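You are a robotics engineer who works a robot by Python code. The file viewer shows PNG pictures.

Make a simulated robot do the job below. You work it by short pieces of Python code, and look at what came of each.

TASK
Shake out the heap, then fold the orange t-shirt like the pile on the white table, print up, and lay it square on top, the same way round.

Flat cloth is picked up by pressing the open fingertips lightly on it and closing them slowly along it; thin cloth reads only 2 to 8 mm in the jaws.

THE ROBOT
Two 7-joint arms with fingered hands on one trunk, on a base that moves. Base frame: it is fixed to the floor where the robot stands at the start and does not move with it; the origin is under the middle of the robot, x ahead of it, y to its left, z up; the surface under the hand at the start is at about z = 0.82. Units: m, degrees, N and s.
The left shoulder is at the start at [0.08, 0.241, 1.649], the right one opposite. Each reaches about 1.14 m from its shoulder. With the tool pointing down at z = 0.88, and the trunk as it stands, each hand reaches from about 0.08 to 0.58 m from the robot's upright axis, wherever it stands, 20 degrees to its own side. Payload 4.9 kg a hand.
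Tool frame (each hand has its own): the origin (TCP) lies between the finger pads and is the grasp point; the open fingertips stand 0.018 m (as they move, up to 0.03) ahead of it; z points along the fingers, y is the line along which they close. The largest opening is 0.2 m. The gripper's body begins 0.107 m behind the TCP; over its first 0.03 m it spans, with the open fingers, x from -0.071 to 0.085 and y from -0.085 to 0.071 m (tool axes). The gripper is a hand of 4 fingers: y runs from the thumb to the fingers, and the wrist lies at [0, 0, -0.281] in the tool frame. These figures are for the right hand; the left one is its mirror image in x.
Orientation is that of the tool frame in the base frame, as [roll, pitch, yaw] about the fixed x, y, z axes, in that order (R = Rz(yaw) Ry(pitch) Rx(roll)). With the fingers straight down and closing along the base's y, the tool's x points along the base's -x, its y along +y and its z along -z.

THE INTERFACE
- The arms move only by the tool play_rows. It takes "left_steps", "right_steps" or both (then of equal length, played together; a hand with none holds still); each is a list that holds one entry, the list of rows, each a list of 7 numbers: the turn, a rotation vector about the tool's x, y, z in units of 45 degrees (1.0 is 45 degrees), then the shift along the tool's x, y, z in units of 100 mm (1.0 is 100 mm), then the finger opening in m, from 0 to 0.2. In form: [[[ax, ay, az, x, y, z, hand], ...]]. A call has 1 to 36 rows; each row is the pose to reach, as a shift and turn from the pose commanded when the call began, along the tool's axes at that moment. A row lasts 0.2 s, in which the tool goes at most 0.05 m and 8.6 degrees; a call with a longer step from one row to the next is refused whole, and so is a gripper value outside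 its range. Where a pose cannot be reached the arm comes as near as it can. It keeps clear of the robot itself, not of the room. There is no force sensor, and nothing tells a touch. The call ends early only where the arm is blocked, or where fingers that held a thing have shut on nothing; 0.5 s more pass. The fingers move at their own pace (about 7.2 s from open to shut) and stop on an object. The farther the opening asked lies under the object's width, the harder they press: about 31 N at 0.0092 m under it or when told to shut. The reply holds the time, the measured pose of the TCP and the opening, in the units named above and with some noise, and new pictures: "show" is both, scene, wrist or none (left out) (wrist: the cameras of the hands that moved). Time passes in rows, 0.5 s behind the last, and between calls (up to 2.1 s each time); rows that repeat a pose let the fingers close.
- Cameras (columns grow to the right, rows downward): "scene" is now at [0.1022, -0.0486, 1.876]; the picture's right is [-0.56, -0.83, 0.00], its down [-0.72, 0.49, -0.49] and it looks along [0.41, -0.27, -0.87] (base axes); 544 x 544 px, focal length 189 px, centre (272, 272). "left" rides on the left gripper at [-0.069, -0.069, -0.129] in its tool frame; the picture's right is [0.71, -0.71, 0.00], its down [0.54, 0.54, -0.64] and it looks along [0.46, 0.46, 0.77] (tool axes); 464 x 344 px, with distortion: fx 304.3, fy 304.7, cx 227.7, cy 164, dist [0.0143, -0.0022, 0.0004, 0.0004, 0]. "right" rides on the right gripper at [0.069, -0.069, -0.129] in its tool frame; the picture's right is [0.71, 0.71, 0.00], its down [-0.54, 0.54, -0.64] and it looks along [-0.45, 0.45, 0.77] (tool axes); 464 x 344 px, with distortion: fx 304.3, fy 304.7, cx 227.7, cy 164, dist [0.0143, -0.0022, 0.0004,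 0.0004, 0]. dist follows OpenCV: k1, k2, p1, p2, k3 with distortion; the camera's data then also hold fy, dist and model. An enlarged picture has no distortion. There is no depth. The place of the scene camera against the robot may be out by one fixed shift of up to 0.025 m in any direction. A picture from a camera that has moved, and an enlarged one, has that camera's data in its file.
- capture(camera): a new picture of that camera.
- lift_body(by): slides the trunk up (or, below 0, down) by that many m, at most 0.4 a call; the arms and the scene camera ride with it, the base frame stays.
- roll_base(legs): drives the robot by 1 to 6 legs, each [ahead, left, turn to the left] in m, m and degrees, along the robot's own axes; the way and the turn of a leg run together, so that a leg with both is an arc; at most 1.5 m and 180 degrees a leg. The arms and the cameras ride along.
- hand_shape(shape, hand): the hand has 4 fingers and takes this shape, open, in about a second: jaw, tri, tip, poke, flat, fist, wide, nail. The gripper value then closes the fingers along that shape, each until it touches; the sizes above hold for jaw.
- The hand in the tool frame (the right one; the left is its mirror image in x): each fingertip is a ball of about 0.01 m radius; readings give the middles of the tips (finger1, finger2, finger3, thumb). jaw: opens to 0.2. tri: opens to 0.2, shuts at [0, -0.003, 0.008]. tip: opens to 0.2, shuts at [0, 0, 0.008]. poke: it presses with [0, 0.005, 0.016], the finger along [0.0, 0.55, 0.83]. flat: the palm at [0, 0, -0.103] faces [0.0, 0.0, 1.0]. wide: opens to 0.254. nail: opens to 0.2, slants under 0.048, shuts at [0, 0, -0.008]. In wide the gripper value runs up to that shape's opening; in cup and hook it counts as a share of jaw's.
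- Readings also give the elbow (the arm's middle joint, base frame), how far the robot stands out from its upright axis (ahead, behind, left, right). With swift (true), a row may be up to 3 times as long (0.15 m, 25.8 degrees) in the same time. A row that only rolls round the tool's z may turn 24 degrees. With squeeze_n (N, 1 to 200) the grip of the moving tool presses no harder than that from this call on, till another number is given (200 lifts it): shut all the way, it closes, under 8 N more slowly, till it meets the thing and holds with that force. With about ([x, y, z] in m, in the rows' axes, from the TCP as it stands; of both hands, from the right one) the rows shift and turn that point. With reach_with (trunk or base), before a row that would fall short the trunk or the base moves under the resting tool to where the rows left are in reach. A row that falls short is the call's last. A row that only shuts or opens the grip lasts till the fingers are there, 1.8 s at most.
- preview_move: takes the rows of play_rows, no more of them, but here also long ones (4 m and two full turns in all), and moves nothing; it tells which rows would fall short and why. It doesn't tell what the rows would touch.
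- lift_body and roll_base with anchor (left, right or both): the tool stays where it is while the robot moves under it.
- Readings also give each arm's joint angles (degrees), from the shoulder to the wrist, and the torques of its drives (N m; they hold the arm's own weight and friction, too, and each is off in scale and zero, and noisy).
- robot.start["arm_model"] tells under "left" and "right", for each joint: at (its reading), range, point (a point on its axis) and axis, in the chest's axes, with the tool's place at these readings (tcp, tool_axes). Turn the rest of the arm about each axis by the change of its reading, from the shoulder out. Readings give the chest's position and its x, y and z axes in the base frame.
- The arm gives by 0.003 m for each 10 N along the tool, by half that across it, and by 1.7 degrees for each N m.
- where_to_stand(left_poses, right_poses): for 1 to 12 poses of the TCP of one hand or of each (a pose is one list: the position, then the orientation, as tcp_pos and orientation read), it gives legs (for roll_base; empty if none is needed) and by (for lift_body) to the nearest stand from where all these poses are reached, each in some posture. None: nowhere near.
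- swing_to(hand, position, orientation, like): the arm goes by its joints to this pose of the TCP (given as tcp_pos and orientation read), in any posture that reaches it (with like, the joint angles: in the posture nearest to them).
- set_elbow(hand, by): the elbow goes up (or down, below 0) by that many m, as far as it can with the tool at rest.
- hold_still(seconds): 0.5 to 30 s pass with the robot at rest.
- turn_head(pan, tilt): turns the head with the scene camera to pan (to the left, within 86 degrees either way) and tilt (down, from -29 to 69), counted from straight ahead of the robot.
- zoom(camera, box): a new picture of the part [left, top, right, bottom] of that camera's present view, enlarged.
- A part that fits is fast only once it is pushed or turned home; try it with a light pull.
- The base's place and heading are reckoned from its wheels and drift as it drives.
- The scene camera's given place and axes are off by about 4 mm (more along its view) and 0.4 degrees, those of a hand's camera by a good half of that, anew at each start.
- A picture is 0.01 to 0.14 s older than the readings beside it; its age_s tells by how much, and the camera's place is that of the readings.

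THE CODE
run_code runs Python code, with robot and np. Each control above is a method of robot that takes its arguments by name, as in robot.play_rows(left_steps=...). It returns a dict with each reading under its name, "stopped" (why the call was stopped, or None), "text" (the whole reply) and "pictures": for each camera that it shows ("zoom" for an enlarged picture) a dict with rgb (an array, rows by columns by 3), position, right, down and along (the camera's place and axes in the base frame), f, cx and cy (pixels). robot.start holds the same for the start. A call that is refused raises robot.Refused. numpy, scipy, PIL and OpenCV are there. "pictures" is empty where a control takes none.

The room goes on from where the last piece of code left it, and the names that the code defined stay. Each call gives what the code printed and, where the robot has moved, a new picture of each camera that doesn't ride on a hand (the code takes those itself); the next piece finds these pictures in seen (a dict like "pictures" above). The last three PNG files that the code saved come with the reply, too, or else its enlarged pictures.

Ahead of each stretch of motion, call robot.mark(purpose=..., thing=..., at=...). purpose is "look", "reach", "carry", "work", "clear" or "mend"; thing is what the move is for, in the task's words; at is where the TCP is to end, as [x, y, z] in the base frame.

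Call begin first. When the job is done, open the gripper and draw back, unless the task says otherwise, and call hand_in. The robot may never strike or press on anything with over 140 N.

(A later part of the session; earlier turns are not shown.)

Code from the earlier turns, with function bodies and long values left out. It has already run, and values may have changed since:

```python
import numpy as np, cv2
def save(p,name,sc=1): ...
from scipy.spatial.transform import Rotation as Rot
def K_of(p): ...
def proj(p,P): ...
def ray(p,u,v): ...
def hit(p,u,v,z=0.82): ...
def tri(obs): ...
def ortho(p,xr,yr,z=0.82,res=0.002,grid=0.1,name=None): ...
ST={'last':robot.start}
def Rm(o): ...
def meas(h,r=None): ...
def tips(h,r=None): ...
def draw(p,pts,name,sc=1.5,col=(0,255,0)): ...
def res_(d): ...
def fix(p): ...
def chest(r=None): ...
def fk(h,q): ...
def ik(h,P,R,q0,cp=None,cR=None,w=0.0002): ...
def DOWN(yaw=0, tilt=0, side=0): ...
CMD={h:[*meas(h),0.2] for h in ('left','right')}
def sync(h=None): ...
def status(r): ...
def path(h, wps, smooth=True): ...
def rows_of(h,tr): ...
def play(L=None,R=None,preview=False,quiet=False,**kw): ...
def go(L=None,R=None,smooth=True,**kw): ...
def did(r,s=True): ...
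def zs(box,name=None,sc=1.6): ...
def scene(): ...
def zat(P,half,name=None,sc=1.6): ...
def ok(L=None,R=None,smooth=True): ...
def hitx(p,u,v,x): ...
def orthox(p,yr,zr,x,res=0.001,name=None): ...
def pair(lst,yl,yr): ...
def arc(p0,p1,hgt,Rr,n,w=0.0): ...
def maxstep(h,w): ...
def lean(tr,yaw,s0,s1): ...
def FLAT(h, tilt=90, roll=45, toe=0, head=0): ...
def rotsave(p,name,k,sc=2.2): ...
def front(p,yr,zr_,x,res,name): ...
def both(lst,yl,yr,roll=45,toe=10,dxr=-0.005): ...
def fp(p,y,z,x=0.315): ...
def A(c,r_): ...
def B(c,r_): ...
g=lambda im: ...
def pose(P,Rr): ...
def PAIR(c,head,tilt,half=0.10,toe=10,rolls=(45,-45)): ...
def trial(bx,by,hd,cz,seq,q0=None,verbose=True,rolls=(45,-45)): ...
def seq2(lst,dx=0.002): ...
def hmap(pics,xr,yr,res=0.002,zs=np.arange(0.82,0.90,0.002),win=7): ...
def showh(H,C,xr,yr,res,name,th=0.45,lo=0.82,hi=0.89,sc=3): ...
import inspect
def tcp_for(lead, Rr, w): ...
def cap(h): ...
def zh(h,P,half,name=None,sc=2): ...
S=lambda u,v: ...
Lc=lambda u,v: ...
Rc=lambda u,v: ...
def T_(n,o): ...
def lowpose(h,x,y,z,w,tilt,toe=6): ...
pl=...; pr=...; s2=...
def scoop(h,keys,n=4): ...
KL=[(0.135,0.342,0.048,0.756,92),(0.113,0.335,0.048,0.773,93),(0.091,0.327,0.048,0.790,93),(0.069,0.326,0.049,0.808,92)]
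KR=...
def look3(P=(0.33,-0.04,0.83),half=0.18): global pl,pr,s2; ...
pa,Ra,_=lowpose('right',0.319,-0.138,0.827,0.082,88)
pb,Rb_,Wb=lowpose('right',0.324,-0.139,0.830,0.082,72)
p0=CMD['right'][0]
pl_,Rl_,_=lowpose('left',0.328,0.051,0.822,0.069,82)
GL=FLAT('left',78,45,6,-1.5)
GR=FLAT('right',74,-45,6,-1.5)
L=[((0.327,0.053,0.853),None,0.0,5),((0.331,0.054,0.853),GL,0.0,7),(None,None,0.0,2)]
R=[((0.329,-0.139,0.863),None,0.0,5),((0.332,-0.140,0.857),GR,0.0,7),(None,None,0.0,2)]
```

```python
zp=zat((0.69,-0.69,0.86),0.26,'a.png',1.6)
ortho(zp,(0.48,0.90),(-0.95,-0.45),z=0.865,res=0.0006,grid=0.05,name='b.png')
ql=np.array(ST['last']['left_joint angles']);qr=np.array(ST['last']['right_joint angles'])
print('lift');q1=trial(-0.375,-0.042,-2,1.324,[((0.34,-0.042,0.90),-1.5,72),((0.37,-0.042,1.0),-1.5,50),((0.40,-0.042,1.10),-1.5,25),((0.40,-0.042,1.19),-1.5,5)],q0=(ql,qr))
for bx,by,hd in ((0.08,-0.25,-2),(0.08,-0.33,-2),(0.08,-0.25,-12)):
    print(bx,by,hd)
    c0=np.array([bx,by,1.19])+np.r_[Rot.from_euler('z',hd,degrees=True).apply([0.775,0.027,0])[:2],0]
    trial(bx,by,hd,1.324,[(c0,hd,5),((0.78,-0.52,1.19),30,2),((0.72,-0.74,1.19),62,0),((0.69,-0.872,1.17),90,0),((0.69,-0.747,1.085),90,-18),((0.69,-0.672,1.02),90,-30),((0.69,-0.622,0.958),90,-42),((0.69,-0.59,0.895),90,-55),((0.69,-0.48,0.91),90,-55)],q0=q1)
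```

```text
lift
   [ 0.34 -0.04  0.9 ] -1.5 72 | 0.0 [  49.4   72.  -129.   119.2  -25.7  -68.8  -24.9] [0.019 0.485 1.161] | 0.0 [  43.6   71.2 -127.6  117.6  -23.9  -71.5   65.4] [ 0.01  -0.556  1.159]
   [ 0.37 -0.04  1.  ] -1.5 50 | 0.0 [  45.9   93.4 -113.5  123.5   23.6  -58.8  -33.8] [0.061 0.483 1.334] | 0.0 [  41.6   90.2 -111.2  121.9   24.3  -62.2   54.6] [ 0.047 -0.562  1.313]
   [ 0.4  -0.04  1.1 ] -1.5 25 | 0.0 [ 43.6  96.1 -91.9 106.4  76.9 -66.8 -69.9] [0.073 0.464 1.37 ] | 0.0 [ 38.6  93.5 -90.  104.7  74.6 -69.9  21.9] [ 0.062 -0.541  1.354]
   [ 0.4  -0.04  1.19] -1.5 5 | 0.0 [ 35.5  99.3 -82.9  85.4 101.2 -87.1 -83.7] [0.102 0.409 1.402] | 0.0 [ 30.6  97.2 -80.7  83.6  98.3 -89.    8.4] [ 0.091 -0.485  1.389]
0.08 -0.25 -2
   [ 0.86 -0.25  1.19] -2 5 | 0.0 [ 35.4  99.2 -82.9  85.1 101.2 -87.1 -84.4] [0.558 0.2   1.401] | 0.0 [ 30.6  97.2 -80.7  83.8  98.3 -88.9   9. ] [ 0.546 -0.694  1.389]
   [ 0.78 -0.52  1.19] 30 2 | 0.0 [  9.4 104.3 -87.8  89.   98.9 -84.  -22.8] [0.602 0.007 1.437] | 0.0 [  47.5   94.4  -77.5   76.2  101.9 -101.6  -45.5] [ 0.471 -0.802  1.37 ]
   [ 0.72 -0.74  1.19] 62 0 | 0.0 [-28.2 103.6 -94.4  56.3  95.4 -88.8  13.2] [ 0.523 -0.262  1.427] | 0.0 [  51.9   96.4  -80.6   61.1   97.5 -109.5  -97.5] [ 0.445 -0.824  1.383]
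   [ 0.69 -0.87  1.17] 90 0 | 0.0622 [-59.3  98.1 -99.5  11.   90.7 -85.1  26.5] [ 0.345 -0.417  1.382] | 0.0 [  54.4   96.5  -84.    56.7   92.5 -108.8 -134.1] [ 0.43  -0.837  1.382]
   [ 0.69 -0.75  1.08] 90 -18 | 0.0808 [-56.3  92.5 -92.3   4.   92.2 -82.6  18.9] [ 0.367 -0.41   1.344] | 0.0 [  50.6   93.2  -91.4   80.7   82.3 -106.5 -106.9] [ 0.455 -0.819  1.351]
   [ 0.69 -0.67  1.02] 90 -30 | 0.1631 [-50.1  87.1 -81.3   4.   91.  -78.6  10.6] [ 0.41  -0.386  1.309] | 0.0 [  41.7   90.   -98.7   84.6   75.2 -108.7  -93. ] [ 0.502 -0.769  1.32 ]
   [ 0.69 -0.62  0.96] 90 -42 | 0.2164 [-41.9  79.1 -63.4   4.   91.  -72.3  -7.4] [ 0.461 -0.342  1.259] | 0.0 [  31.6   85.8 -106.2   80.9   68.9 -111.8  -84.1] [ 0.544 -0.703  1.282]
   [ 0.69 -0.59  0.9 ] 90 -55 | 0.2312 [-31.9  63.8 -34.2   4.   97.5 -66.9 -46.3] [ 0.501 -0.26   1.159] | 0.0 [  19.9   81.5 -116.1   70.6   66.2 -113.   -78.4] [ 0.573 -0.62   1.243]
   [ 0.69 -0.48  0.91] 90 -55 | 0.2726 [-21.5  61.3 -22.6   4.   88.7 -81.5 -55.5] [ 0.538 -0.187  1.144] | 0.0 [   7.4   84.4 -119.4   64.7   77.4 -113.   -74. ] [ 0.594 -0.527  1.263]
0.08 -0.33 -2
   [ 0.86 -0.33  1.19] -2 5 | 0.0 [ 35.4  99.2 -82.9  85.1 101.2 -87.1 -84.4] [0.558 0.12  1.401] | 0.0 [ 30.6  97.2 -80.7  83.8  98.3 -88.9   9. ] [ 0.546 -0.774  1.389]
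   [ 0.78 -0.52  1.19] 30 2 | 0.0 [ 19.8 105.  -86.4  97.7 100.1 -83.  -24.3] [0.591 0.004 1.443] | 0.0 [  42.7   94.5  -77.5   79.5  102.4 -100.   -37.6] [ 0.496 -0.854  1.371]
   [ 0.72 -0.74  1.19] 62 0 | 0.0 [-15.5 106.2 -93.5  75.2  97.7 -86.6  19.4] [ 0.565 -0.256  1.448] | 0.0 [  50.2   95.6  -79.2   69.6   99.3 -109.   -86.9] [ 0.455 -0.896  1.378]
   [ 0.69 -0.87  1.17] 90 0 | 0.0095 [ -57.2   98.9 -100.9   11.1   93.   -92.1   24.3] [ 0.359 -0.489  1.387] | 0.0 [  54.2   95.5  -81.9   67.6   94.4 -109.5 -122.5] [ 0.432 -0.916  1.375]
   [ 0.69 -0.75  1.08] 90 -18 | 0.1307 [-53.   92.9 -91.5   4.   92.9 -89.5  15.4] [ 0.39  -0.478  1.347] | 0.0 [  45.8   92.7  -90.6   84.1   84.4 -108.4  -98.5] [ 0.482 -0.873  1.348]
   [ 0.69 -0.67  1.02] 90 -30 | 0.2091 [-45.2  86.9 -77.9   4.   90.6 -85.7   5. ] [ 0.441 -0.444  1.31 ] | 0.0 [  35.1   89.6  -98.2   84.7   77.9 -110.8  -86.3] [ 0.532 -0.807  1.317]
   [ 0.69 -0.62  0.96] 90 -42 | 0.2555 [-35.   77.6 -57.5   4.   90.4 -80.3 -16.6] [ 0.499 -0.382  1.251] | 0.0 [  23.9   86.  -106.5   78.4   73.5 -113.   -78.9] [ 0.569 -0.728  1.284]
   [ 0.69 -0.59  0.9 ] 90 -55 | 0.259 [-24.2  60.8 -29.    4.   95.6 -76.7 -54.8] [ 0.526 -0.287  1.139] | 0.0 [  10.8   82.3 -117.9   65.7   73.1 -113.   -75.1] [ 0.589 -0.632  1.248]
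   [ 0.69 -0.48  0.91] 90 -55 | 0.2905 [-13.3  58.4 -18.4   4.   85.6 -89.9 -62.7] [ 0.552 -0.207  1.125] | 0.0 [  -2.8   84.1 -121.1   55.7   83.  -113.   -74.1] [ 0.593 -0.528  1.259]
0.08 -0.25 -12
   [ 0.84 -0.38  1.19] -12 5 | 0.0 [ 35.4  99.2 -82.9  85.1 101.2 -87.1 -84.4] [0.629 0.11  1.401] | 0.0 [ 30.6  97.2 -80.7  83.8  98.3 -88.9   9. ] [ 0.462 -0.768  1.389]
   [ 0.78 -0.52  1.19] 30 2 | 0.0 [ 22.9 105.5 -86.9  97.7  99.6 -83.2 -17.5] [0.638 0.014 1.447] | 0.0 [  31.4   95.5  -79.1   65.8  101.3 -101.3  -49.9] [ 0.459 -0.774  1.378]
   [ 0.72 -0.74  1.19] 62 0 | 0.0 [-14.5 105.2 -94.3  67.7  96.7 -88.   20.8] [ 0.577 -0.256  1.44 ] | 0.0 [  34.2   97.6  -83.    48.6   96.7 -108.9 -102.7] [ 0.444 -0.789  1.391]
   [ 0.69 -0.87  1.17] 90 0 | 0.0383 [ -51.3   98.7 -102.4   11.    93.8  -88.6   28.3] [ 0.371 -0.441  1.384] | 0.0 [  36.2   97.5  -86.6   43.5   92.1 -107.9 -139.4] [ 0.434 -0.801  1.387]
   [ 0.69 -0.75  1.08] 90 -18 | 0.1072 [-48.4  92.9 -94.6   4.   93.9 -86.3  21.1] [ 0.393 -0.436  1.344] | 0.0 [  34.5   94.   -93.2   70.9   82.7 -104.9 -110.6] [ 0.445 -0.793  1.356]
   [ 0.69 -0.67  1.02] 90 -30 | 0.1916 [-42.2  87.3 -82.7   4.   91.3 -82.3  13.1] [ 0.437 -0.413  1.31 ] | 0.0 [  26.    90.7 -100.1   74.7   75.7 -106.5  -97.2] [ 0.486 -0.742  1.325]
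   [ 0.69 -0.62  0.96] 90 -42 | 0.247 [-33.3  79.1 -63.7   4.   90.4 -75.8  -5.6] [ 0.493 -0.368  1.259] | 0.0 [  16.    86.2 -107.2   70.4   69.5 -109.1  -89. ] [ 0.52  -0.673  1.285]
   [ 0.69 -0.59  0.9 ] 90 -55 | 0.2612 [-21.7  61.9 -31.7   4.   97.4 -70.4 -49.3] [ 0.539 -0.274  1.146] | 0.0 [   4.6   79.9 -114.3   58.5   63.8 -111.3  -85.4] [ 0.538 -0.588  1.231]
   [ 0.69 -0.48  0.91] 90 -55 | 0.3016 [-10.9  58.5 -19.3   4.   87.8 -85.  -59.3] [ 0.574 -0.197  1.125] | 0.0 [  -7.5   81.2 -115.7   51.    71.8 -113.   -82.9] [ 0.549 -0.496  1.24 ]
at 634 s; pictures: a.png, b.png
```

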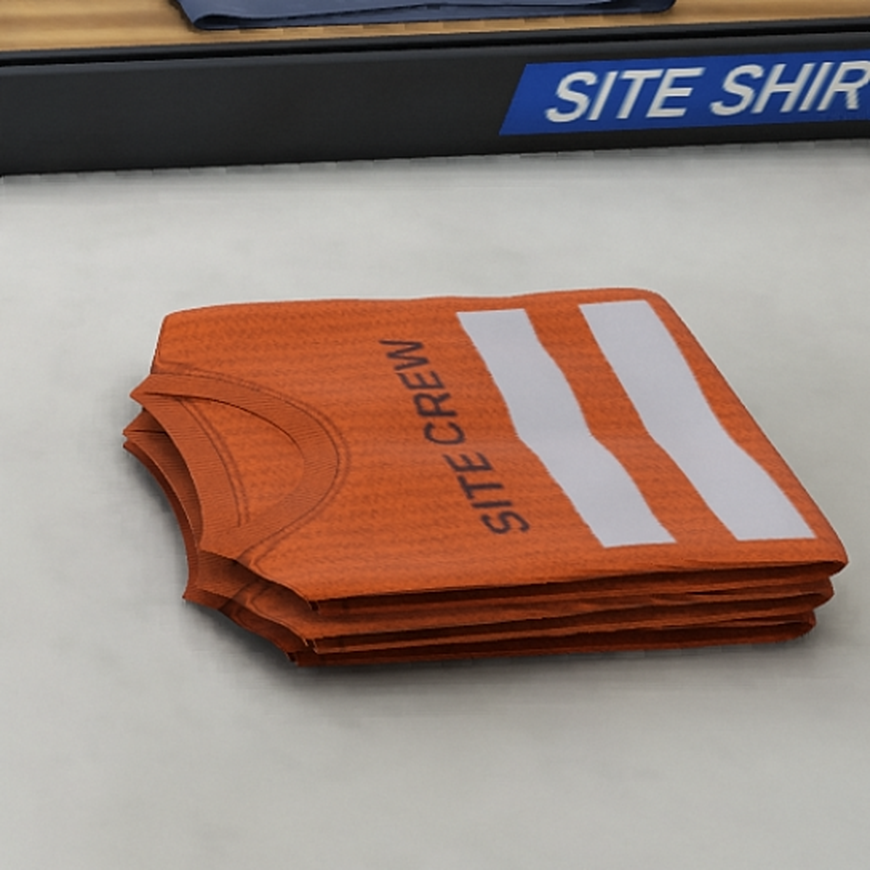

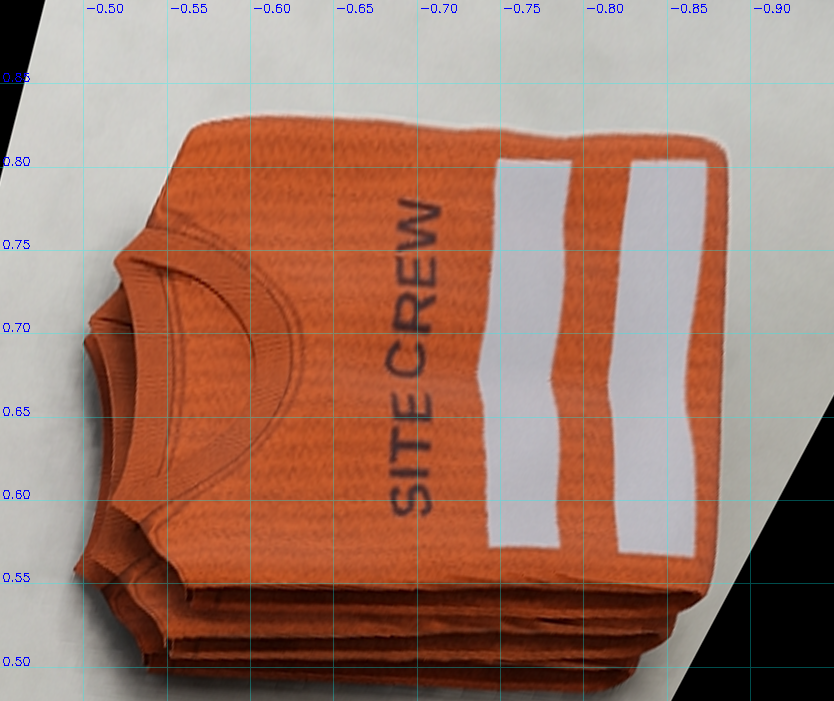

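```python
def dense(keys,n=4):
    out=[]
    for a,b in zip(keys[:-1],keys[1:]):
        for k in range(1,n+1):
            t=k/n;out.append((np.array(a[0])*(1-t)+np.array(b[0])*t,a[1]*(1-t)+b[1]*t,a[2]*(1-t)+b[2]*t))
    return out
def trial2(bx,by,hd,cz,keys,q0,n=3,verbose=False):
    cR=Rot.from_euler('z',hd,degrees=True).as_matrix();cp=np.array([bx,by,cz])+cR@[0.005,0,0]
    ql,qr=q0;E=[0,0];QL=[];QR=[];dm=9
    for i,(c,head,tilt) in enumerate(dense(keys,n)):
        P=PAIR(c,head,tilt,half=0.097,toe=6)
        ql,e,el=ik('left',*P['left'],ql,cp,cR);qr,e2,er=ik('right',*P['right'],qr,cp,cR)
        E=[max(E[0],e),max(E[1],e2)];QL.append(ql);QR.append(qr)
        wl=P['left'][0]+P['left'][1].apply([0,0,-0.281]);wr=P['right'][0]+P['right'][1].apply([0,0,-0.281])
        A=np.vstack([np.linspace(el,wl,8),np.linspace(wl,P['left'][0],6)]);B=np.linspace(er,wr,10)
        d=np.linalg.norm(A[:,None]-B[None],axis=2).min();dm=min(dm,d)
        if verbose and i%n==n-1: print('  ',np.round(c,2),head,tilt,'|',e,ql,el,'|',e2,qr,er,round(d,2))
    QL=np.array(QL);QR=np.array(QR)
    return E,QL[:,3].min(),QL[:,3].max(),np.abs(QL[:,5]).max(),QR[:,3].min(),np.abs(QR[:,5]).max(),np.abs(QR[:,6]).max(),round(dm,2)
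def keysfor(bx,by,hd):
    c0=np.array([bx,by,1.19])+np.r_[Rot.from_euler('z',hd,degrees=True).apply([0.775,0.027,0])[:2],0]
    return [(c0,hd,5),((0.76,-0.60,1.19),30,2),((0.71,-0.78,1.19),62,0),((0.688,-0.872,1.165),90,-4),((0.688,-0.747,1.085),90,-18),((0.688,-0.672,1.02),90,-30),((0.688,-0.622,0.958),90,-42),((0.688,-0.59,0.895),90,-52),((0.688,-0.50,0.915),90,-50)]
for by,hd in ((-0.35,-2),(-0.42,-2),(-0.5,-2),(-0.30,-15),(-0.36,-15),(-0.42,-15),(-0.30,-28),(-0.36,-28)):
    for cz in (1.324,1.25,1.40):
        print(by,hd,cz,trial2(0.08,by,hd,cz,keysfor(0.08,by,hd),q1))
```

```text
-0.35 -2 1.324 ([0, 0], np.float64(31.2), np.float64(122.1), np.float64(89.1), np.float64(66.4), np.float64(113.0), np.float64(115.9), np.float64(0.06))
-0.35 -2 1.25 ([0.0002, 0], np.float64(12.5), np.float64(126.9), np.float64(95.2), np.float64(70.5), np.float64(113.0), np.float64(117.3), np.float64(0.05))
-0.35 -2 1.4 ([0, 0], np.float64(36.1), np.float64(115.6), np.float64(86.2), np.float64(58.4), np.float64(110.5), np.float64(115.1), np.float64(0.06))
-0.42 -2 1.324 ([0, 0], np.float64(58.8), np.float64(125.5), np.float64(87.7), np.float64(57.0), np.float64(113.0), np.float64(107.4), np.float64(0.09))
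-0.42 -2 1.25 ([0, 0], np.float64(53.7), np.float64(130.4), np.float64(92.0), np.float64(62.8), np.float64(113.0), np.float64(108.5), np.float64(0.08))
-0.42 -2 1.4 ([0, 0], np.float64(61.3), np.float64(118.8), np.float64(85.0), np.float64(47.4), np.float64(110.0), np.float64(106.8), np.float64(0.1))
-0.5 -2 1.324 ([0, 0], np.float64(77.4), np.float64(127.3), np.float64(87.7), np.float64(40.2), np.float64(113.0), np.float64(98.4), np.float64(0.12))
-0.5 -2 1.25 ([0, 0], np.float64(73.5), np.float64(132.3), np.float64(92.1), np.float64(48.3), np.float64(113.0), np.float64(99.3), np.float64(0.12))
-0.5 -2 1.4 ([0, 0], np.float64(79.5), np.float64(122.2), np.float64(83.7), np.float64(21.9), np.float64(108.7), np.float64(98.1), np.float64(0.13))
-0.3 -15 1.324 ([0, 0], np.float64(32.0), np.float64(127.0), np.float64(89.2), np.float64(55.5), np.float64(111.6), np.float64(127.2), np.float64(0.03))
-0.3 -15 1.25 ([0.0001, 0], np.float64(16.4), np.float64(132.0), np.float64(95.0), np.float64(50.1), np.float64(113.0), np.float64(129.7), np.float64(0.02))
-0.3 -15 1.4 ([0, 0], np.float64(36.8), np.float64(120.3), np.float64(86.3), np.float64(45.6), np.float64(105.7), np.float64(125.9), np.float64(0.03))
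-0.36 -15 1.324 ([0, 0], np.float64(56.9), np.float64(130.6), np.float64(87.6), np.float64(47.1), np.float64(111.8), np.float64(119.4), np.float64(0.05))
-0.36 -15 1.25 ([0, 0], np.float64(51.7), np.float64(135.8), np.float64(91.9), np.float64(54.0), np.float64(113.0), np.float64(121.5), np.float64(0.04))
-0.36 -15 1.4 ([0, 0], np.float64(59.5), np.float64(123.7), np.float64(85.2), np.float64(34.5), np.float64(105.4), np.float64(118.3), np.float64(0.05))
-0.42 -15 1.324 ([0, 0], np.float64(72.5), np.float64(133.0), np.float64(87.6), np.float64(33.8), np.float64(111.2), np.float64(112.4), np.float64(0.07))
-0.42 -15 1.25 ([0, 0], np.float64(68.4), np.float64(138.4), np.float64(91.9), np.float64(43.3), np.float64(113.0), np.float64(114.1), np.float64(0.06))
-0.42 -15 1.4 ([0, 0.0049], np.float64(74.7), np.float64(125.9), np.float64(84.2), np.float64(11.0), np.float64(104.9), np.float64(111.4), np.float64(0.08))
-0.3 -28 1.324 ([0, 0], np.float64(56.0), np.float64(134.5), np.float64(87.5), np.float64(30.6), np.float64(105.5), np.float64(137.8), np.float64(0.03))
-0.3 -28 1.25 ([0, 0.0017], np.float64(50.7), np.float64(140.0), np.float64(91.7), np.float64(11.1), np.float64(111.1), np.float64(143.3), np.float64(0.02))
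-0.3 -28 1.4 ([0, 0.0071], np.float64(58.6), np.float64(127.3), np.float64(85.4), np.float64(11.0), np.float64(99.9), np.float64(135.4), np.float64(0.03))
-0.36 -28 1.324 ([0, 0.0047], np.float64(72.2), np.float64(137.6), np.float64(87.4), np.float64(11.0), np.float64(105.1), np.float64(128.5), np.float64(0.03))
-0.36 -28 1.25 ([0, 0], np.float64(68.1), np.float64(143.3), np.float64(91.6), np.float64(28.7), np.float64(110.8), np.float64(132.0), np.float64(0.03))
-0.36 -28 1.4 ([0, 0.0216], np.float64(74.4), np.float64(130.1), np.float64(84.4), np.float64(11.0), np.float64(99.8), np.float64(126.7), np.float64(0.03))
at 634 s; pictures: none, as the robot has not moved
```

```python
for by,hd,cz in ((-0.5,-2,1.36),(-0.6,8,1.36),(-0.7,20,1.33)):
    print(by,hd,cz,trial2(0.08,by,hd,cz,keysfor(0.08,by,hd),q1,verbose=True))
```

```text
[ 0.76 -0.6   1.19] 30.0 2.0 | 0.0 [ 29.1 103.4 -87.3 106.3  99.9 -84.  -25.5] [ 0.573 -0.097  1.466] | 0.0 [ 38.2  94.5 -81.5  88.7  99.6 -94.7 -25.3] [ 0.517 -0.996  1.404] 0.25
   [ 0.71 -0.78  1.19] 62.0 0.0 | 0.0 [  1.1 106.4 -92.7  95.2 100.8 -83.7  22.6] [ 0.596 -0.306  1.486] | 0.0 [  47.4   93.9  -81.    85.8   99.  -101.8  -68.9] [ 0.472 -1.051  1.4  ] 0.21
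   [ 0.69 -0.87  1.16] 90.0 -4.0 | 0.0 [-17.  104.1 -97.8  78.7  99.1 -82.2  51.9] [ 0.565 -0.438  1.465] | 0.0 [  49.6   93.7  -84.    87.7   94.1 -103.4  -98.2] [ 0.46  -1.063  1.396] 0.13
   [ 0.69 -0.75  1.08] 90.0 -18.0 | 0.0 [  7.6  98.6 -98.4 109.7  84.7 -63.5  62.4] [ 0.612 -0.255  1.422] | 0.0 [  33.9   91.9  -93.6   89.8   86.3 -104.5  -80.9] [ 0.537 -0.968  1.375] 0.18
   [ 0.69 -0.67  1.02] 90.0 -30.0 | 0.0 [  23.9   90.  -104.   122.    67.9  -50.6   64.1] [ 0.598 -0.129  1.351] | 0.0 [  19.5   88.6 -101.4   82.4   81.3 -107.7  -73. ] [ 0.582 -0.866  1.344] 0.2
   [ 0.69 -0.62  0.96] 90.0 -42.0 | 0.0 [  37.8   80.1 -112.7  124.7   55.1  -36.8   58.4] [ 0.545 -0.033  1.268] | 0.0 [   5.7   83.8 -108.2   69.    77.3 -111.   -70.8] [ 0.595 -0.761  1.301] 0.21
   [ 0.69 -0.59  0.9 ] 90.0 -52.0 | 0.0 [  46.    74.3 -122.9  119.8   50.9  -19.6   49.8] [0.498 0.011 1.217] | 0.0 [  -7.6   77.1 -113.5   50.    73.9 -111.7  -74.1] [ 0.578 -0.66   1.246] 0.2
   [ 0.69 -0.5   0.92] 90.0 -50.0 | 0.0 [  50.7   87.8 -129.4  124.3   57.1   -9.8   47.2] [0.486 0.056 1.317] | 0.0 [ -20.3   76.7 -110.6   34.    75.8 -112.   -79.4] [ 0.549 -0.567  1.245] 0.18
-0.5 -2 1.36 ([0, 0], np.float64(78.7), np.float64(124.7), np.float64(85.8), np.float64(34.0), np.float64(112.2), np.float64(98.2), np.float64(0.13))
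   [ 0.76 -0.6   1.19] 30.0 2.0 | 0.0 [ 27.8 102.4 -86.9 104.3 100.1 -84.4 -36.1] [ 0.502 -0.125  1.459] | 0.0 [ 43.4  94.6 -81.2  95.1  99.8 -93.6 -14.2] [ 0.578 -1.049  1.405] 0.25
   [ 0.71 -0.78  1.19] 62.0 0.0 | 0.0 [  2.5 106.7 -91.5 100.6 101.1 -82.8  16.7] [ 0.553 -0.309  1.488] | 0.0 [  54.8   93.1  -79.7   95.6  100.4 -101.2  -56.4] [ 0.526 -1.121  1.395] 0.24
   [ 0.69 -0.87  1.16] 90.0 -4.0 | 0.0 [-14.9 105.3 -96.7  88.6  99.4 -80.5  49.7] [ 0.548 -0.439  1.475] | 0.0 [  57.1   92.7  -82.5   97.7   95.9 -104.1  -85.4] [ 0.515 -1.134  1.389] 0.17
   [ 0.69 -0.75  1.08] 90.0 -18.0 | 0.0 [  9.6  98.2 -97.6 114.   86.1 -62.7  54.2] [ 0.559 -0.252  1.42 ] | 0.0 [  38.4   91.3  -92.8   94.7   88.9 -105.9  -70. ] [ 0.598 -1.014  1.371] 0.21
   [ 0.69 -0.67  1.02] 90.0 -30.0 | 0.0 [  26.2   89.2 -103.6  122.8   74.5  -49.4   49.4] [ 0.517 -0.128  1.345] | 0.0 [  22.7   88.  -100.7   84.    84.8 -109.4  -64.2] [ 0.634 -0.898  1.34 ] 0.22
   [ 0.69 -0.62  0.96] 90.0 -42.0 | 0.0 [  39.3   80.8 -112.4  122.6   71.8  -34.5   35.6] [ 0.451 -0.05   1.273] | 0.0 [   8.    83.3 -107.6   67.9   81.7 -112.6  -64.2] [ 0.634 -0.785  1.298] 0.22
   [ 0.69 -0.59  0.9 ] 90.0 -52.0 | 0.0 [  47.5   73.2 -120.2  116.    87.   -23.     7.9] [ 0.394 -0.019  1.211] | 0.0 [  -6.8   76.9 -114.1   45.7   79.8 -113.   -70.1] [ 0.6   -0.677  1.245] 0.21
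   [ 0.69 -0.5   0.92] 90.0 -50.0 | 0.0 [  58.3   75.7 -118.3  117.9   99.3  -30.5   -7.2] [0.331 0.031 1.23 ] | 0.0007 [ -27.6   74.  -113.    11.4   81.  -111.6  -86. ] [ 0.516 -0.545  1.223] 0.16
-0.6 8 1.36 ([0, 0.0007], np.float64(88.6), np.float64(123.5), np.float64(86.0), np.float64(11.4), np.float64(113.0), np.float64(86.0), np.float64(0.16))
   [ 0.76 -0.6   1.19] 30.0 2.0 | 0.0 [ 22.3 103.4 -85.6  96.4 102.5 -86.8 -50.1] [ 0.419 -0.181  1.438] | 0.0 [ 50.   96.3 -78.6  98.9 101.6 -94.8  -4.3] [ 0.64  -1.082  1.39 ] 0.25
   [ 0.71 -0.78  1.19] 62.0 0.0 | 0.0 [  1.9 109.2 -89.7 100.8 104.5 -83.    5.8] [ 0.477 -0.324  1.478] | 0.0 [  62.8   93.6  -75.8  102.3  103.  -103.2  -44.9] [ 0.59  -1.169  1.371] 0.25
   [ 0.69 -0.87  1.16] 90.0 -4.0 | 0.0 [-14.6 109.2 -95.5  93.6 103.4 -79.4  42.3] [ 0.496 -0.444  1.475] | 0.0 [  65.2   92.4  -78.   104.7   99.1 -107.5  -73.5] [ 0.579 -1.184  1.36 ] 0.2
   [ 0.69 -0.75  1.08] 90.0 -18.0 | 0.0 [  9.8 100.7 -95.4 114.2  93.5 -62.4  40.6] [ 0.473 -0.26   1.41 ] | 0.0 [  44.8   91.7  -89.4   98.4   92.8 -109.3  -60.2] [ 0.659 -1.045  1.346] 0.23
   [ 0.69 -0.67  1.02] 90.0 -30.0 | 0.0 [  25.7   90.5 -100.   119.8   88.1  -50.8   29.9] [ 0.412 -0.151  1.328] | 0.0 [  28.6   88.8  -97.7   85.8   89.1 -112.8  -56.2] [ 0.684 -0.922  1.318] 0.23
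   [ 0.69 -0.62  0.96] 90.0 -42.0 | 0.0 [  38.    79.  -105.3  117.5   91.9  -42.8   10.2] [ 0.336 -0.094  1.234] | 0.0 [  13.    87.2 -109.5   68.4   90.6 -113.   -57.8] [ 0.674 -0.802  1.297] 0.23
   [ 0.69 -0.59  0.9 ] 90.0 -52.0 | 0.0 [  46.7   66.5 -108.3  110.   101.4  -42.8  -13.1] [ 0.267 -0.087  1.14 ] | 0.0 [  -2.6   81.7 -120.8   45.5   92.9 -113.   -65.3] [ 0.628 -0.694  1.247] 0.22
   [ 0.69 -0.5   0.92] 90.0 -50.0 | 0.0 [  54.1   69.3 -105.8  109.2  107.8  -50.3  -20.9] [ 0.223 -0.056  1.161] | 0.0071 [ -22.7   78.  -135.2   11.1  107.2 -113.   -82.4] [ 0.533 -0.582  1.21 ] 0.17
-0.7 20 1.33 ([0, 0.0071], np.float64(90.1), np.float64(119.8), np.float64(88.0), np.float64(11.1), np.float64(113.0), np.float64(82.4), np.float64(0.17))
at 634 s; pictures: none, as the robot has not moved
```

```python
def PW(keys,half=0.097,lead=0.0):
    L=[];R=[]
    for c,head,tilt,n in keys:
        P=PAIR(c,head,tilt,half=half,toe=6)
        ax=(Rot.from_euler('z',head,degrees=True)*Rot.from_euler('y',-(tilt-90),degrees=True)).apply([1,0,0])
        L.append((P['left'][0]-ax*lead/2,P['left'][1],None,n));R.append((P['right'][0]+ax*lead/2,P['right'][1],None,n))
    return L,R
L,R=PW([((0.342,-0.042,0.90),-2,70,4),((0.378,-0.043,1.0),-2,50,7),((0.415,-0.044,1.095),-2,22,8),((0.42,-0.044,1.125),-2,10,4),((0.415,-0.044,1.18),-2,3,5)],lead=0.007)
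robot.mark(purpose='carry',thing='orange t-shirt',at=[0.415,0.053,1.18])
if ok(L,R):
    r=go(L,R)
    s2=zat((0.42,-0.04,1.03),0.26,'a.png',1.8)
    pl=cap('left');pr=cap('right');save(pl,'b.png',2);save(pr,'c.png',2)
```

```text
every row is in reach
left fingertips at the last pose, as now bent (base frame): [[0.406, 0.064, 1.172], [0.408, 0.045, 1.173], [0.427, 0.045, 1.174], [0.427, 0.06, 1.174]]
right fingertips at the last pose, as now bent (base frame): [[0.401, -0.127, 1.171], [0.427, -0.128, 1.171], [0.424, -0.148, 1.169], [0.404, -0.147, 1.168]]
t 640.5 stopped None
left [0.4182 0.0535 1.1831] [178.   -6.4 -46.8] w 0.002 q [32.1, 105.6, -91.1, 80.7, 106.9, -84.7, -86.5] elb [0.103, 0.376, 1.445]
right [ 0.4124 -0.14    1.1772] [173.4  -2.3 133.1] w 0.0105 q [26.9, 99.8, -84.8, 78.9, 99.8, -89.8, 8.1] elb [0.099, -0.4621, 1.405]
base [-0.3747, -0.0417, -2.0] chest [-0.3709, -0.0428, 1.3248]
at 641 s; pictures: scene, a.png, b.png, c.png
```

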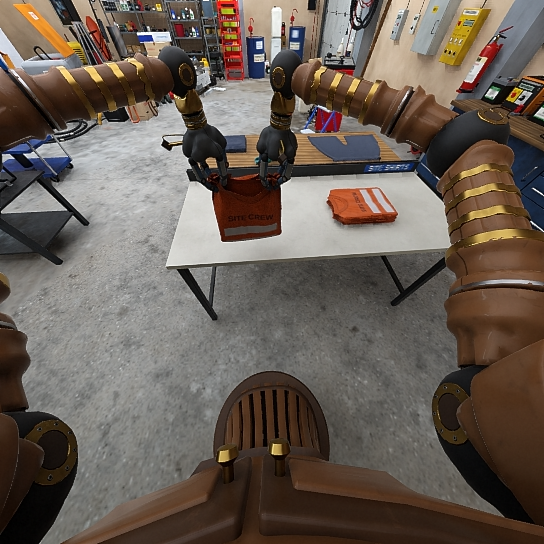

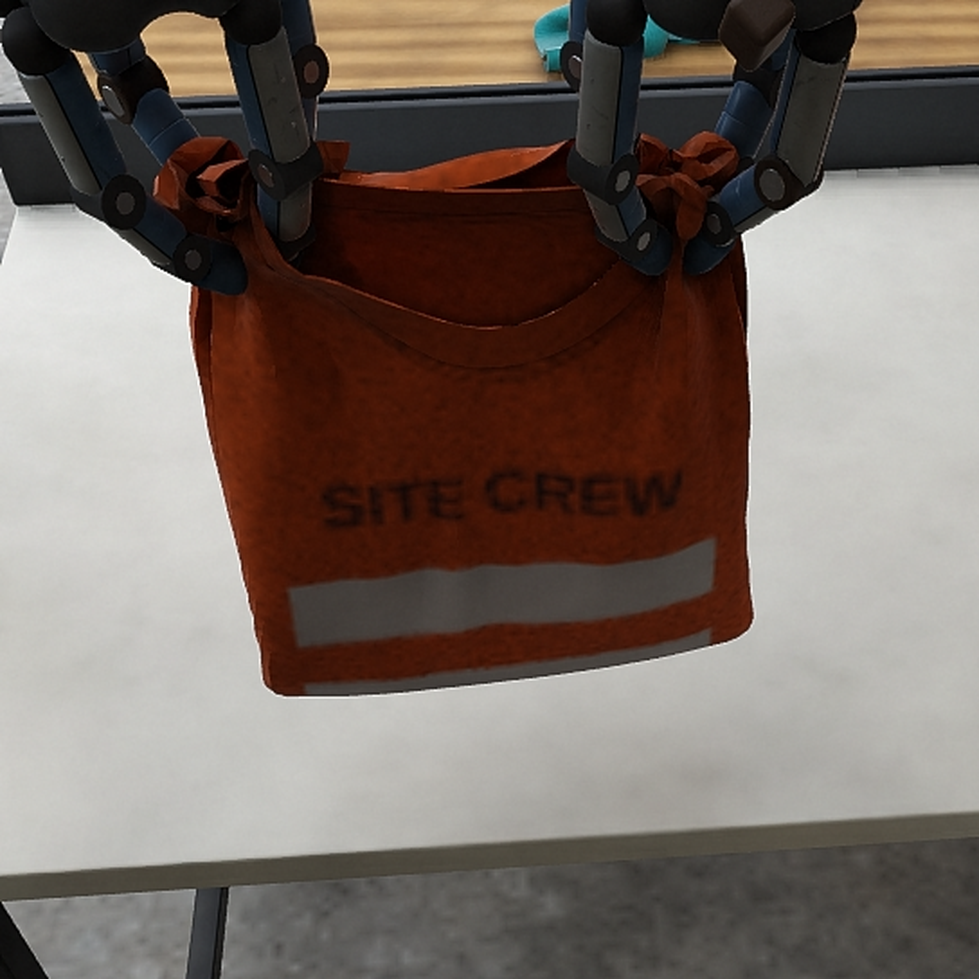

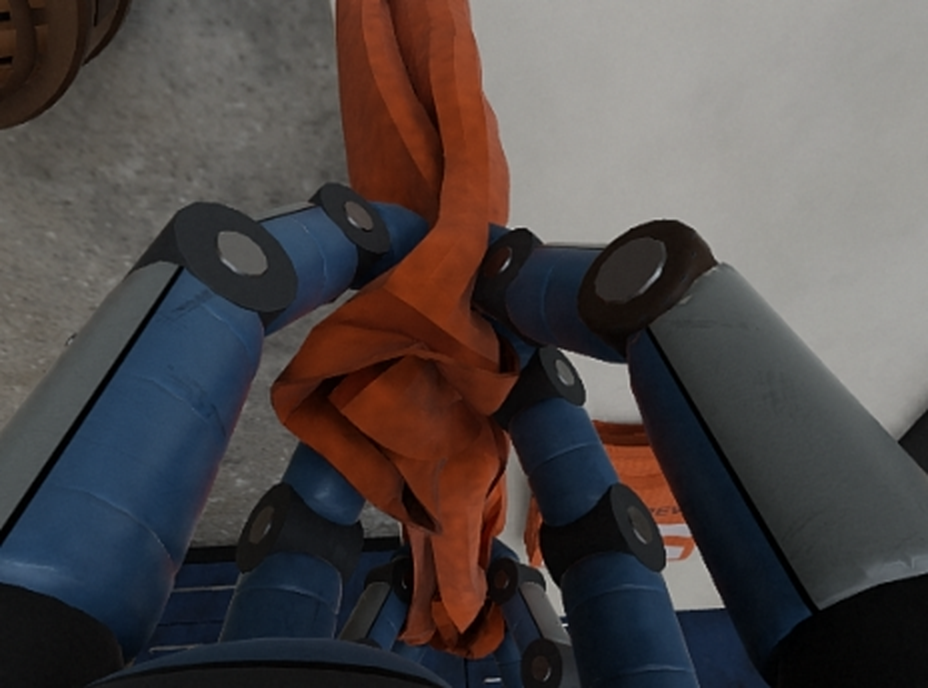

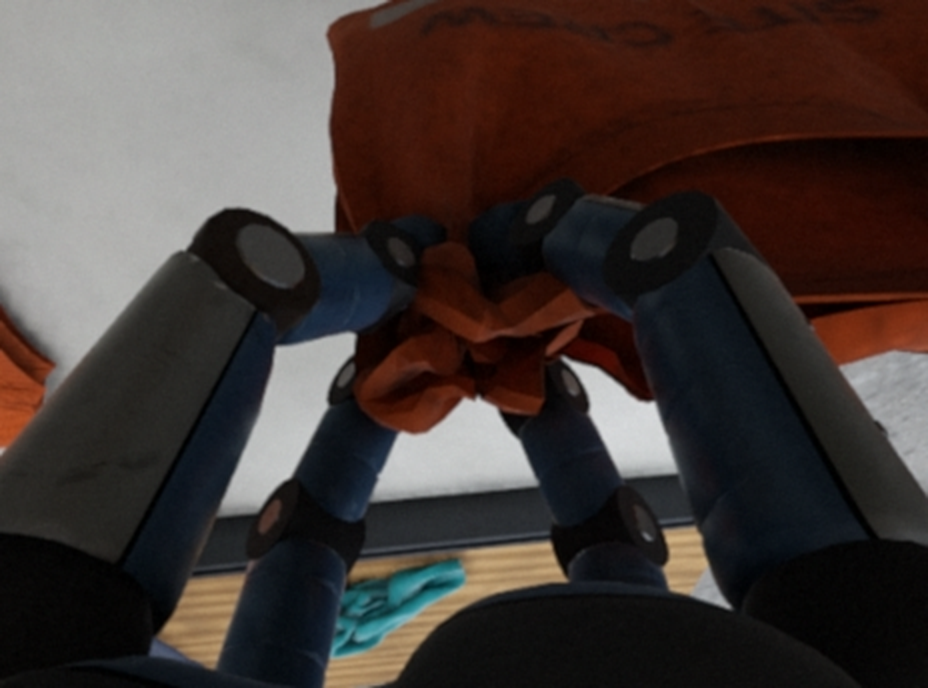

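```python
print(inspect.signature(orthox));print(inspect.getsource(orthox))
s2=zat((0.42,-0.04,1.03),0.22)
orthox(s2,(-0.24,0.16),(0.84,1.28),x=0.408,res=0.0005,grid=0.02,name='a.png') if 'x' in inspect.signature(orthox).parameters else None
```

```text
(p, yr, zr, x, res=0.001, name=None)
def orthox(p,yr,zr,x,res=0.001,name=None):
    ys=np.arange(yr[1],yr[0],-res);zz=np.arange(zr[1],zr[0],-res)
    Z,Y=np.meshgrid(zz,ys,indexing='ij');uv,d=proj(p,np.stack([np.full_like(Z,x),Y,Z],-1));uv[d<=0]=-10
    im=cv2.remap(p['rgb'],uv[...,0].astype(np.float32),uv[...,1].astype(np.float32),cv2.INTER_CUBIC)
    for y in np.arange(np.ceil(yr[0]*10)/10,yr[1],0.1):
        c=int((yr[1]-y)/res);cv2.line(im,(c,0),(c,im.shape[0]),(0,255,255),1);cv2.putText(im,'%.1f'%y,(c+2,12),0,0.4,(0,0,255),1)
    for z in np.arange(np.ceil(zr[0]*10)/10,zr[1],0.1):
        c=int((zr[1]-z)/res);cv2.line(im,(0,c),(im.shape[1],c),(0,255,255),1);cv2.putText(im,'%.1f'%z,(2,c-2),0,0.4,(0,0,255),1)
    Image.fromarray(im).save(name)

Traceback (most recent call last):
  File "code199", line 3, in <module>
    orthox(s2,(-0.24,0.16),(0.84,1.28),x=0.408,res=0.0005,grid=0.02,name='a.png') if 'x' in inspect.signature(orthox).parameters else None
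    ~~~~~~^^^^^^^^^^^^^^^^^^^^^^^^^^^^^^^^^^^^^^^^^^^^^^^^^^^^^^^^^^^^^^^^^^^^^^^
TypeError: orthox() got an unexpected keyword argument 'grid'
at 643 s; pictures: 985_zoom.png
```

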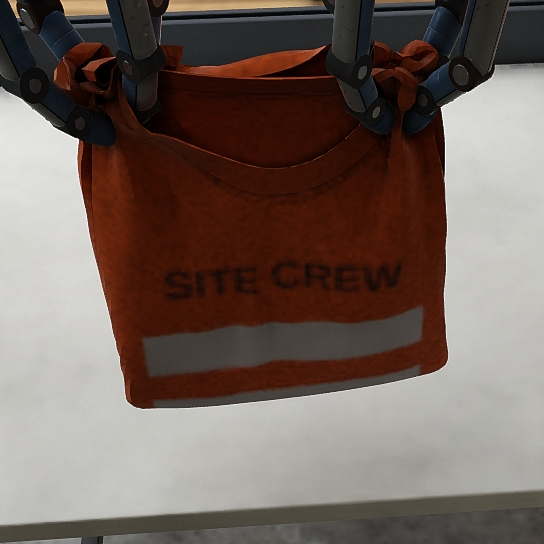

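```python
orthox(s2,(-0.24,0.16),(0.84,1.28),0.405,res=0.0005,name='a.png')
pr=cap('right');pl=cap('left')
print(tri([(s2,423,307),(pr,428/2,8/2)]),tri([(s2,400,262),(pr,428/2,26/2)]))
save(np.clip((pr['rgb']/255.)**0.6*255,0,255).astype('uint8'),'c.png',2)
```

```text
(array([ 0.38188697, -0.14526821,  1.0186139 ]), [np.float64(0.011977617819551102), np.float64(0.011977617819551204)]) (array([ 0.3787911 , -0.1372832 ,  1.06315674]), [np.float64(0.0006391120832038804), np.float64(0.0006391120832038898)])
at 643 s; pictures: a.png, c.png
```

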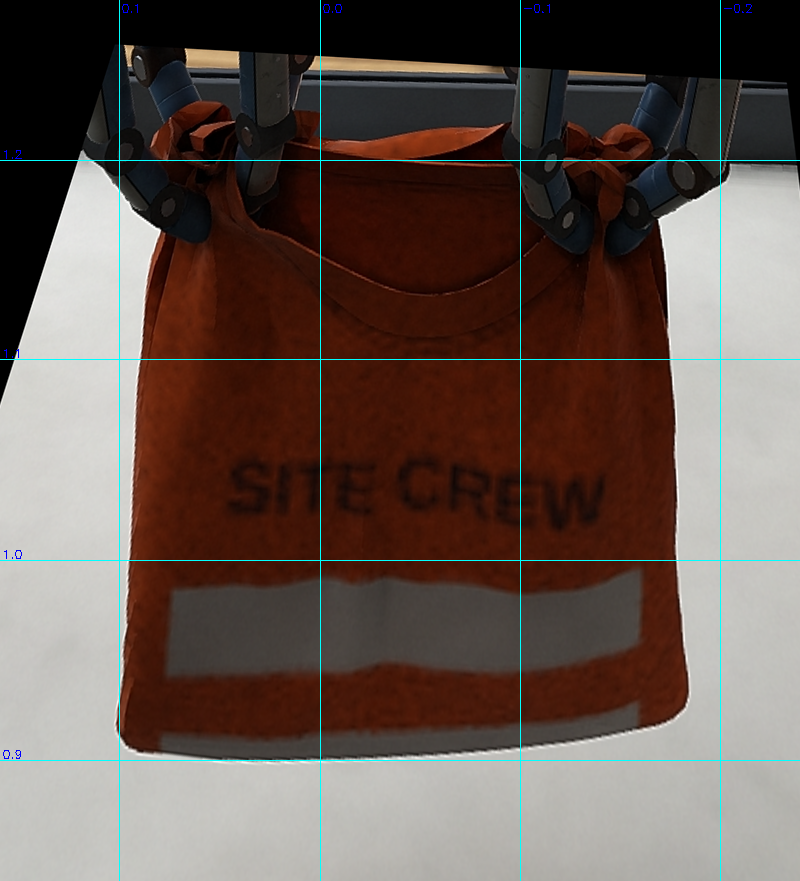

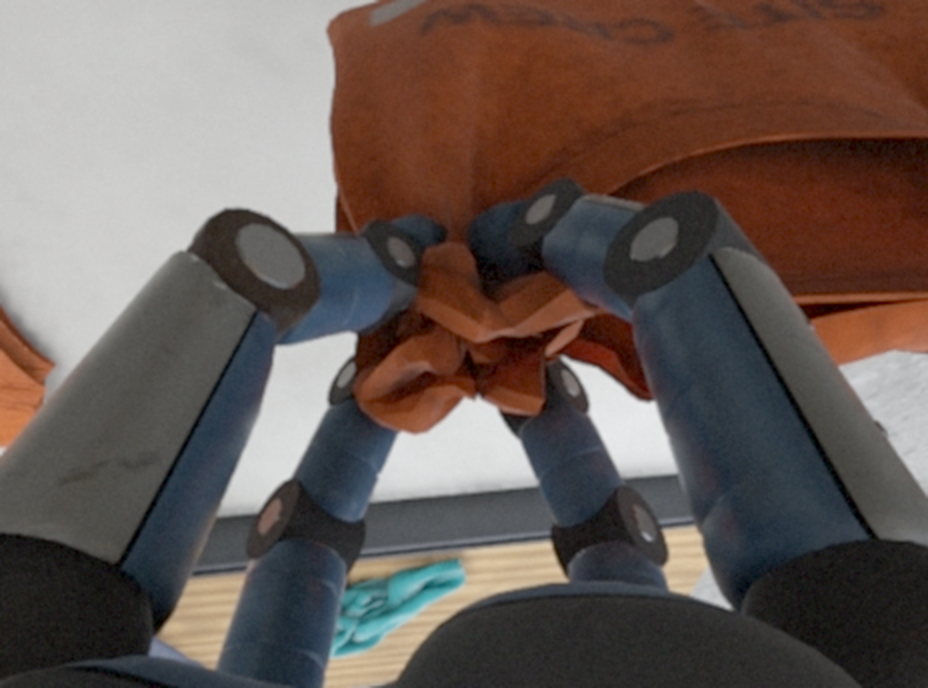

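```python
robot.mark(purpose='carry',thing='orange t-shirt',at=[0.85,-0.40,1.22])
r=did(robot.lift_body(by=0.036))
r=did(robot.roll_base(legs=[[0.426,-0.553,8.0]]))
s0=scene();save(s0,'c.png',1.6)
zp=zat((0.69,-0.69,0.86),0.26,'a.png',1.6)
ortho(zp,(0.48,0.90),(-0.95,-0.45),z=0.867,res=0.0006,grid=0.05,name='b.png')
```

```text
t 643.8 stopped None
left [0.4198 0.0531 1.2174] [178.   -6.4 -46.8] w 0.002 q [32.0, 105.8, -91.3, 80.6, 107.1, -84.6, -86.5] elb [0.103, 0.376, 1.481]
right [ 0.4136 -0.1404  1.2118] [173.5  -2.3 133.1] w 0.0105 q [27.0, 100.2, -85.4, 78.9, 100.2, -89.4, 8.0] elb [0.098, -0.462, 1.443]
base [-0.3747, -0.0417, -2.0] chest [-0.3697, -0.0427, 1.36]
t 648.4 stopped None
left [ 0.844  -0.4054  1.2179] [178.   -6.4 -39.8] w 0.002 q [32.0, 105.8, -91.3, 80.6, 107.1, -84.6, -86.6] elb [0.49, -0.124, 1.481]
right [ 0.8616 -0.5979  1.2124] [173.5  -2.3 140.2] w 0.0105 q [27.0, 100.3, -85.3, 79.0, 100.3, -89.5, 8.2] elb [0.589, -0.957, 1.443]
base [0.0659, -0.5993, 5.3] chest [0.0729, -0.5985, 1.36]
at 649 s; pictures: scene, c.png, a.png, b.png
```

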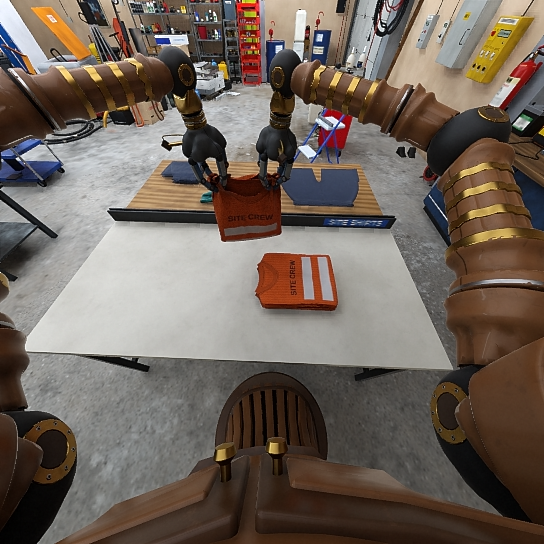

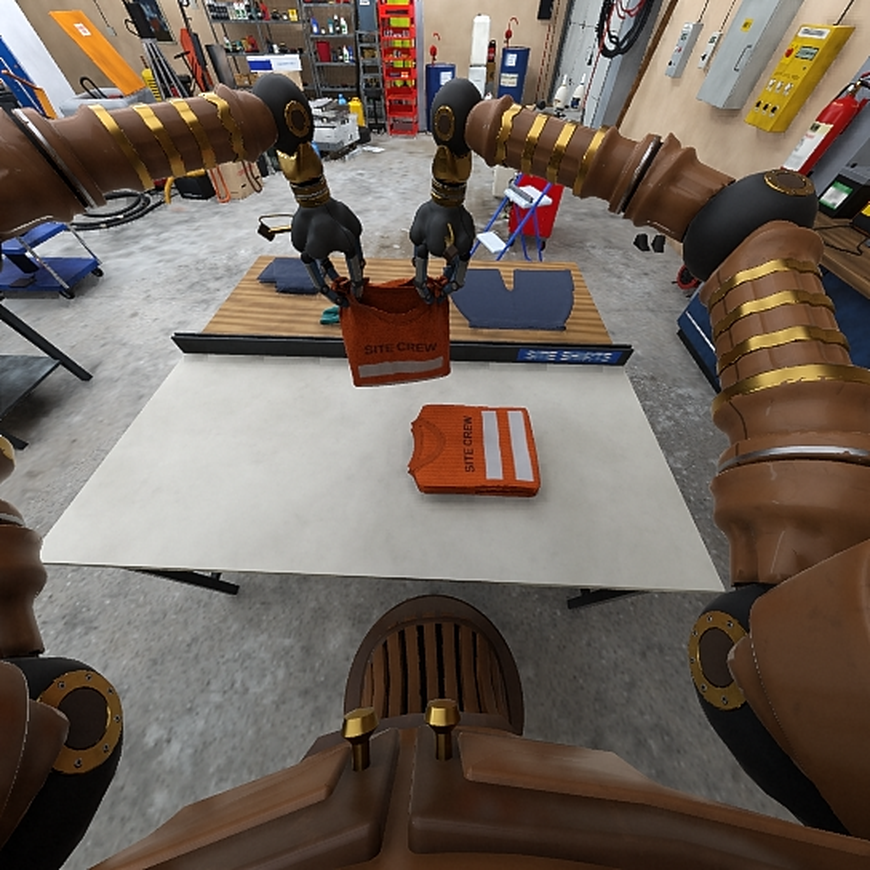

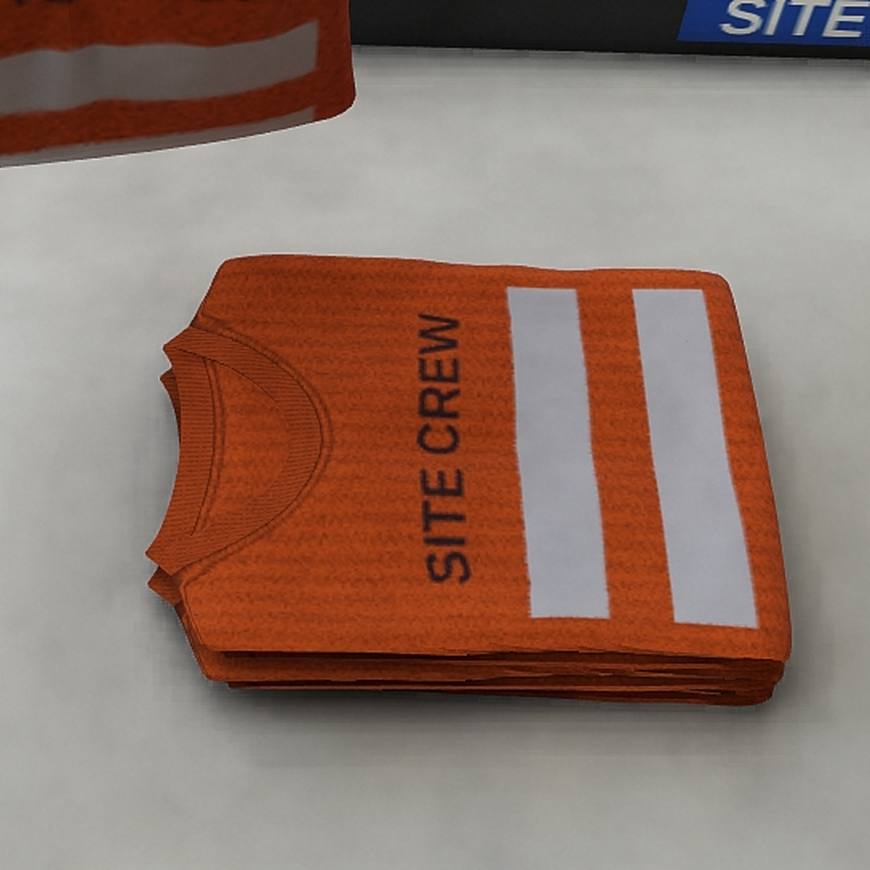

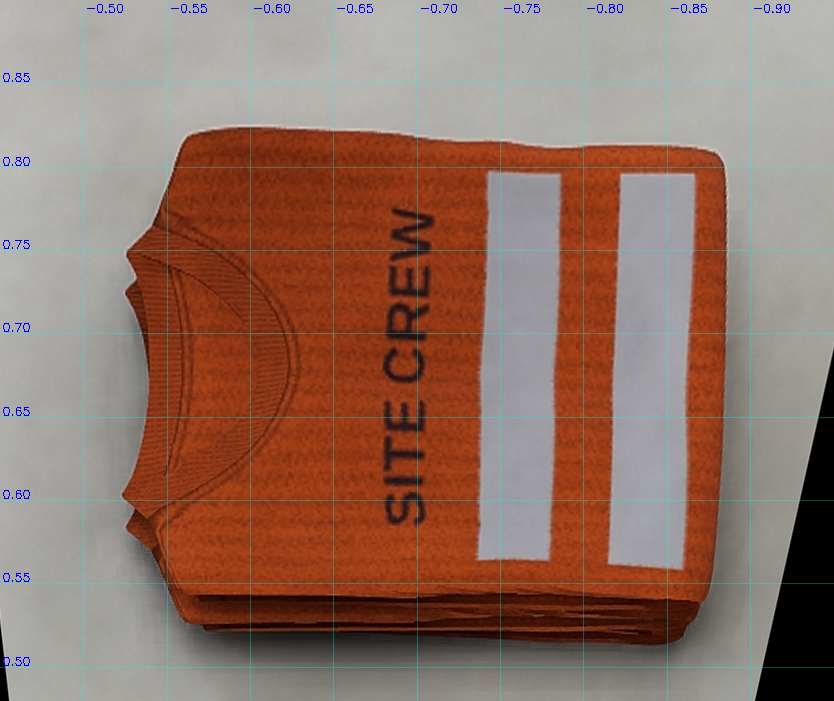

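```python
K1=[((0.77,-0.66,1.215),35,2,9),((0.70,-0.82,1.20),68,0,9),((0.675,-0.868,1.175),88.5,-4,8)]
K2=[((0.675,-0.858,1.146),88.5,-7,3),((0.676,-0.81,1.122),88.5,-14,4),((0.677,-0.748,1.085),88.5,-22,4),((0.679,-0.676,1.02),88.5,-34,5)]
K3=[((0.68,-0.63,0.96),88.5,-45,4),((0.68,-0.607,0.907),88.5,-52,4)]
K4=[((0.681,-0.55,0.93),88.5,-47,5),((0.682,-0.51,0.97),88.5,-36,4)]
good=ok(*PW(K1+K2+K3+K4,lead=0.007))
L,R=PW(K1,lead=0.007)
robot.mark(purpose='carry',thing='orange t-shirt',at=[0.578,-0.866,1.178])
if good and ok(L,R):
    r=go(L,R)
    s2=zat((0.68,-0.80,0.98),0.3,'a.png',1.8)
    pl=cap('left');pr=cap('right');save(pl,'b.png',2);save(pr,'c.png',2)
```

```text
every row is in reach
left fingertips at the last pose, as now bent (base frame): [[0.573, -0.523, 0.973], [0.593, -0.52, 0.972], [0.593, -0.503, 0.961], [0.578, -0.505, 0.962]]
right fingertips at the last pose, as now bent (base frame): [[0.764, -0.527, 0.969], [0.766, -0.506, 0.954], [0.785, -0.51, 0.954], [0.785, -0.526, 0.965]]
every row is in reach
left fingertips at the last pose, as now bent (base frame): [[0.566, -0.88, 1.169], [0.586, -0.877, 1.17], [0.586, -0.857, 1.17], [0.572, -0.859, 1.169]]
right fingertips at the last pose, as now bent (base frame): [[0.757, -0.882, 1.167], [0.759, -0.857, 1.165], [0.777, -0.86, 1.163], [0.777, -0.879, 1.163]]
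t 655.8 stopped None
left [ 0.5777 -0.8665  1.1776] [173.   -1.2  43.6] w 0.002 q [-10.0, 106.5, -94.4, 92.7, 99.9, -81.3, 50.4] elb [0.547, -0.429, 1.484]
right [ 0.7714 -0.8717  1.1714] [ 178.7   -7.  -136.8] w 0.0104 q [53.4, 97.9, -85.6, 96.6, 100.0, -100.1, -83.9] elb [0.492, -1.134, 1.424]
base [0.0659, -0.5993, 5.3] chest [0.0713, -0.6021, 1.3593]
at 656 s; pictures: scene, a.png, b.png, c.png
```

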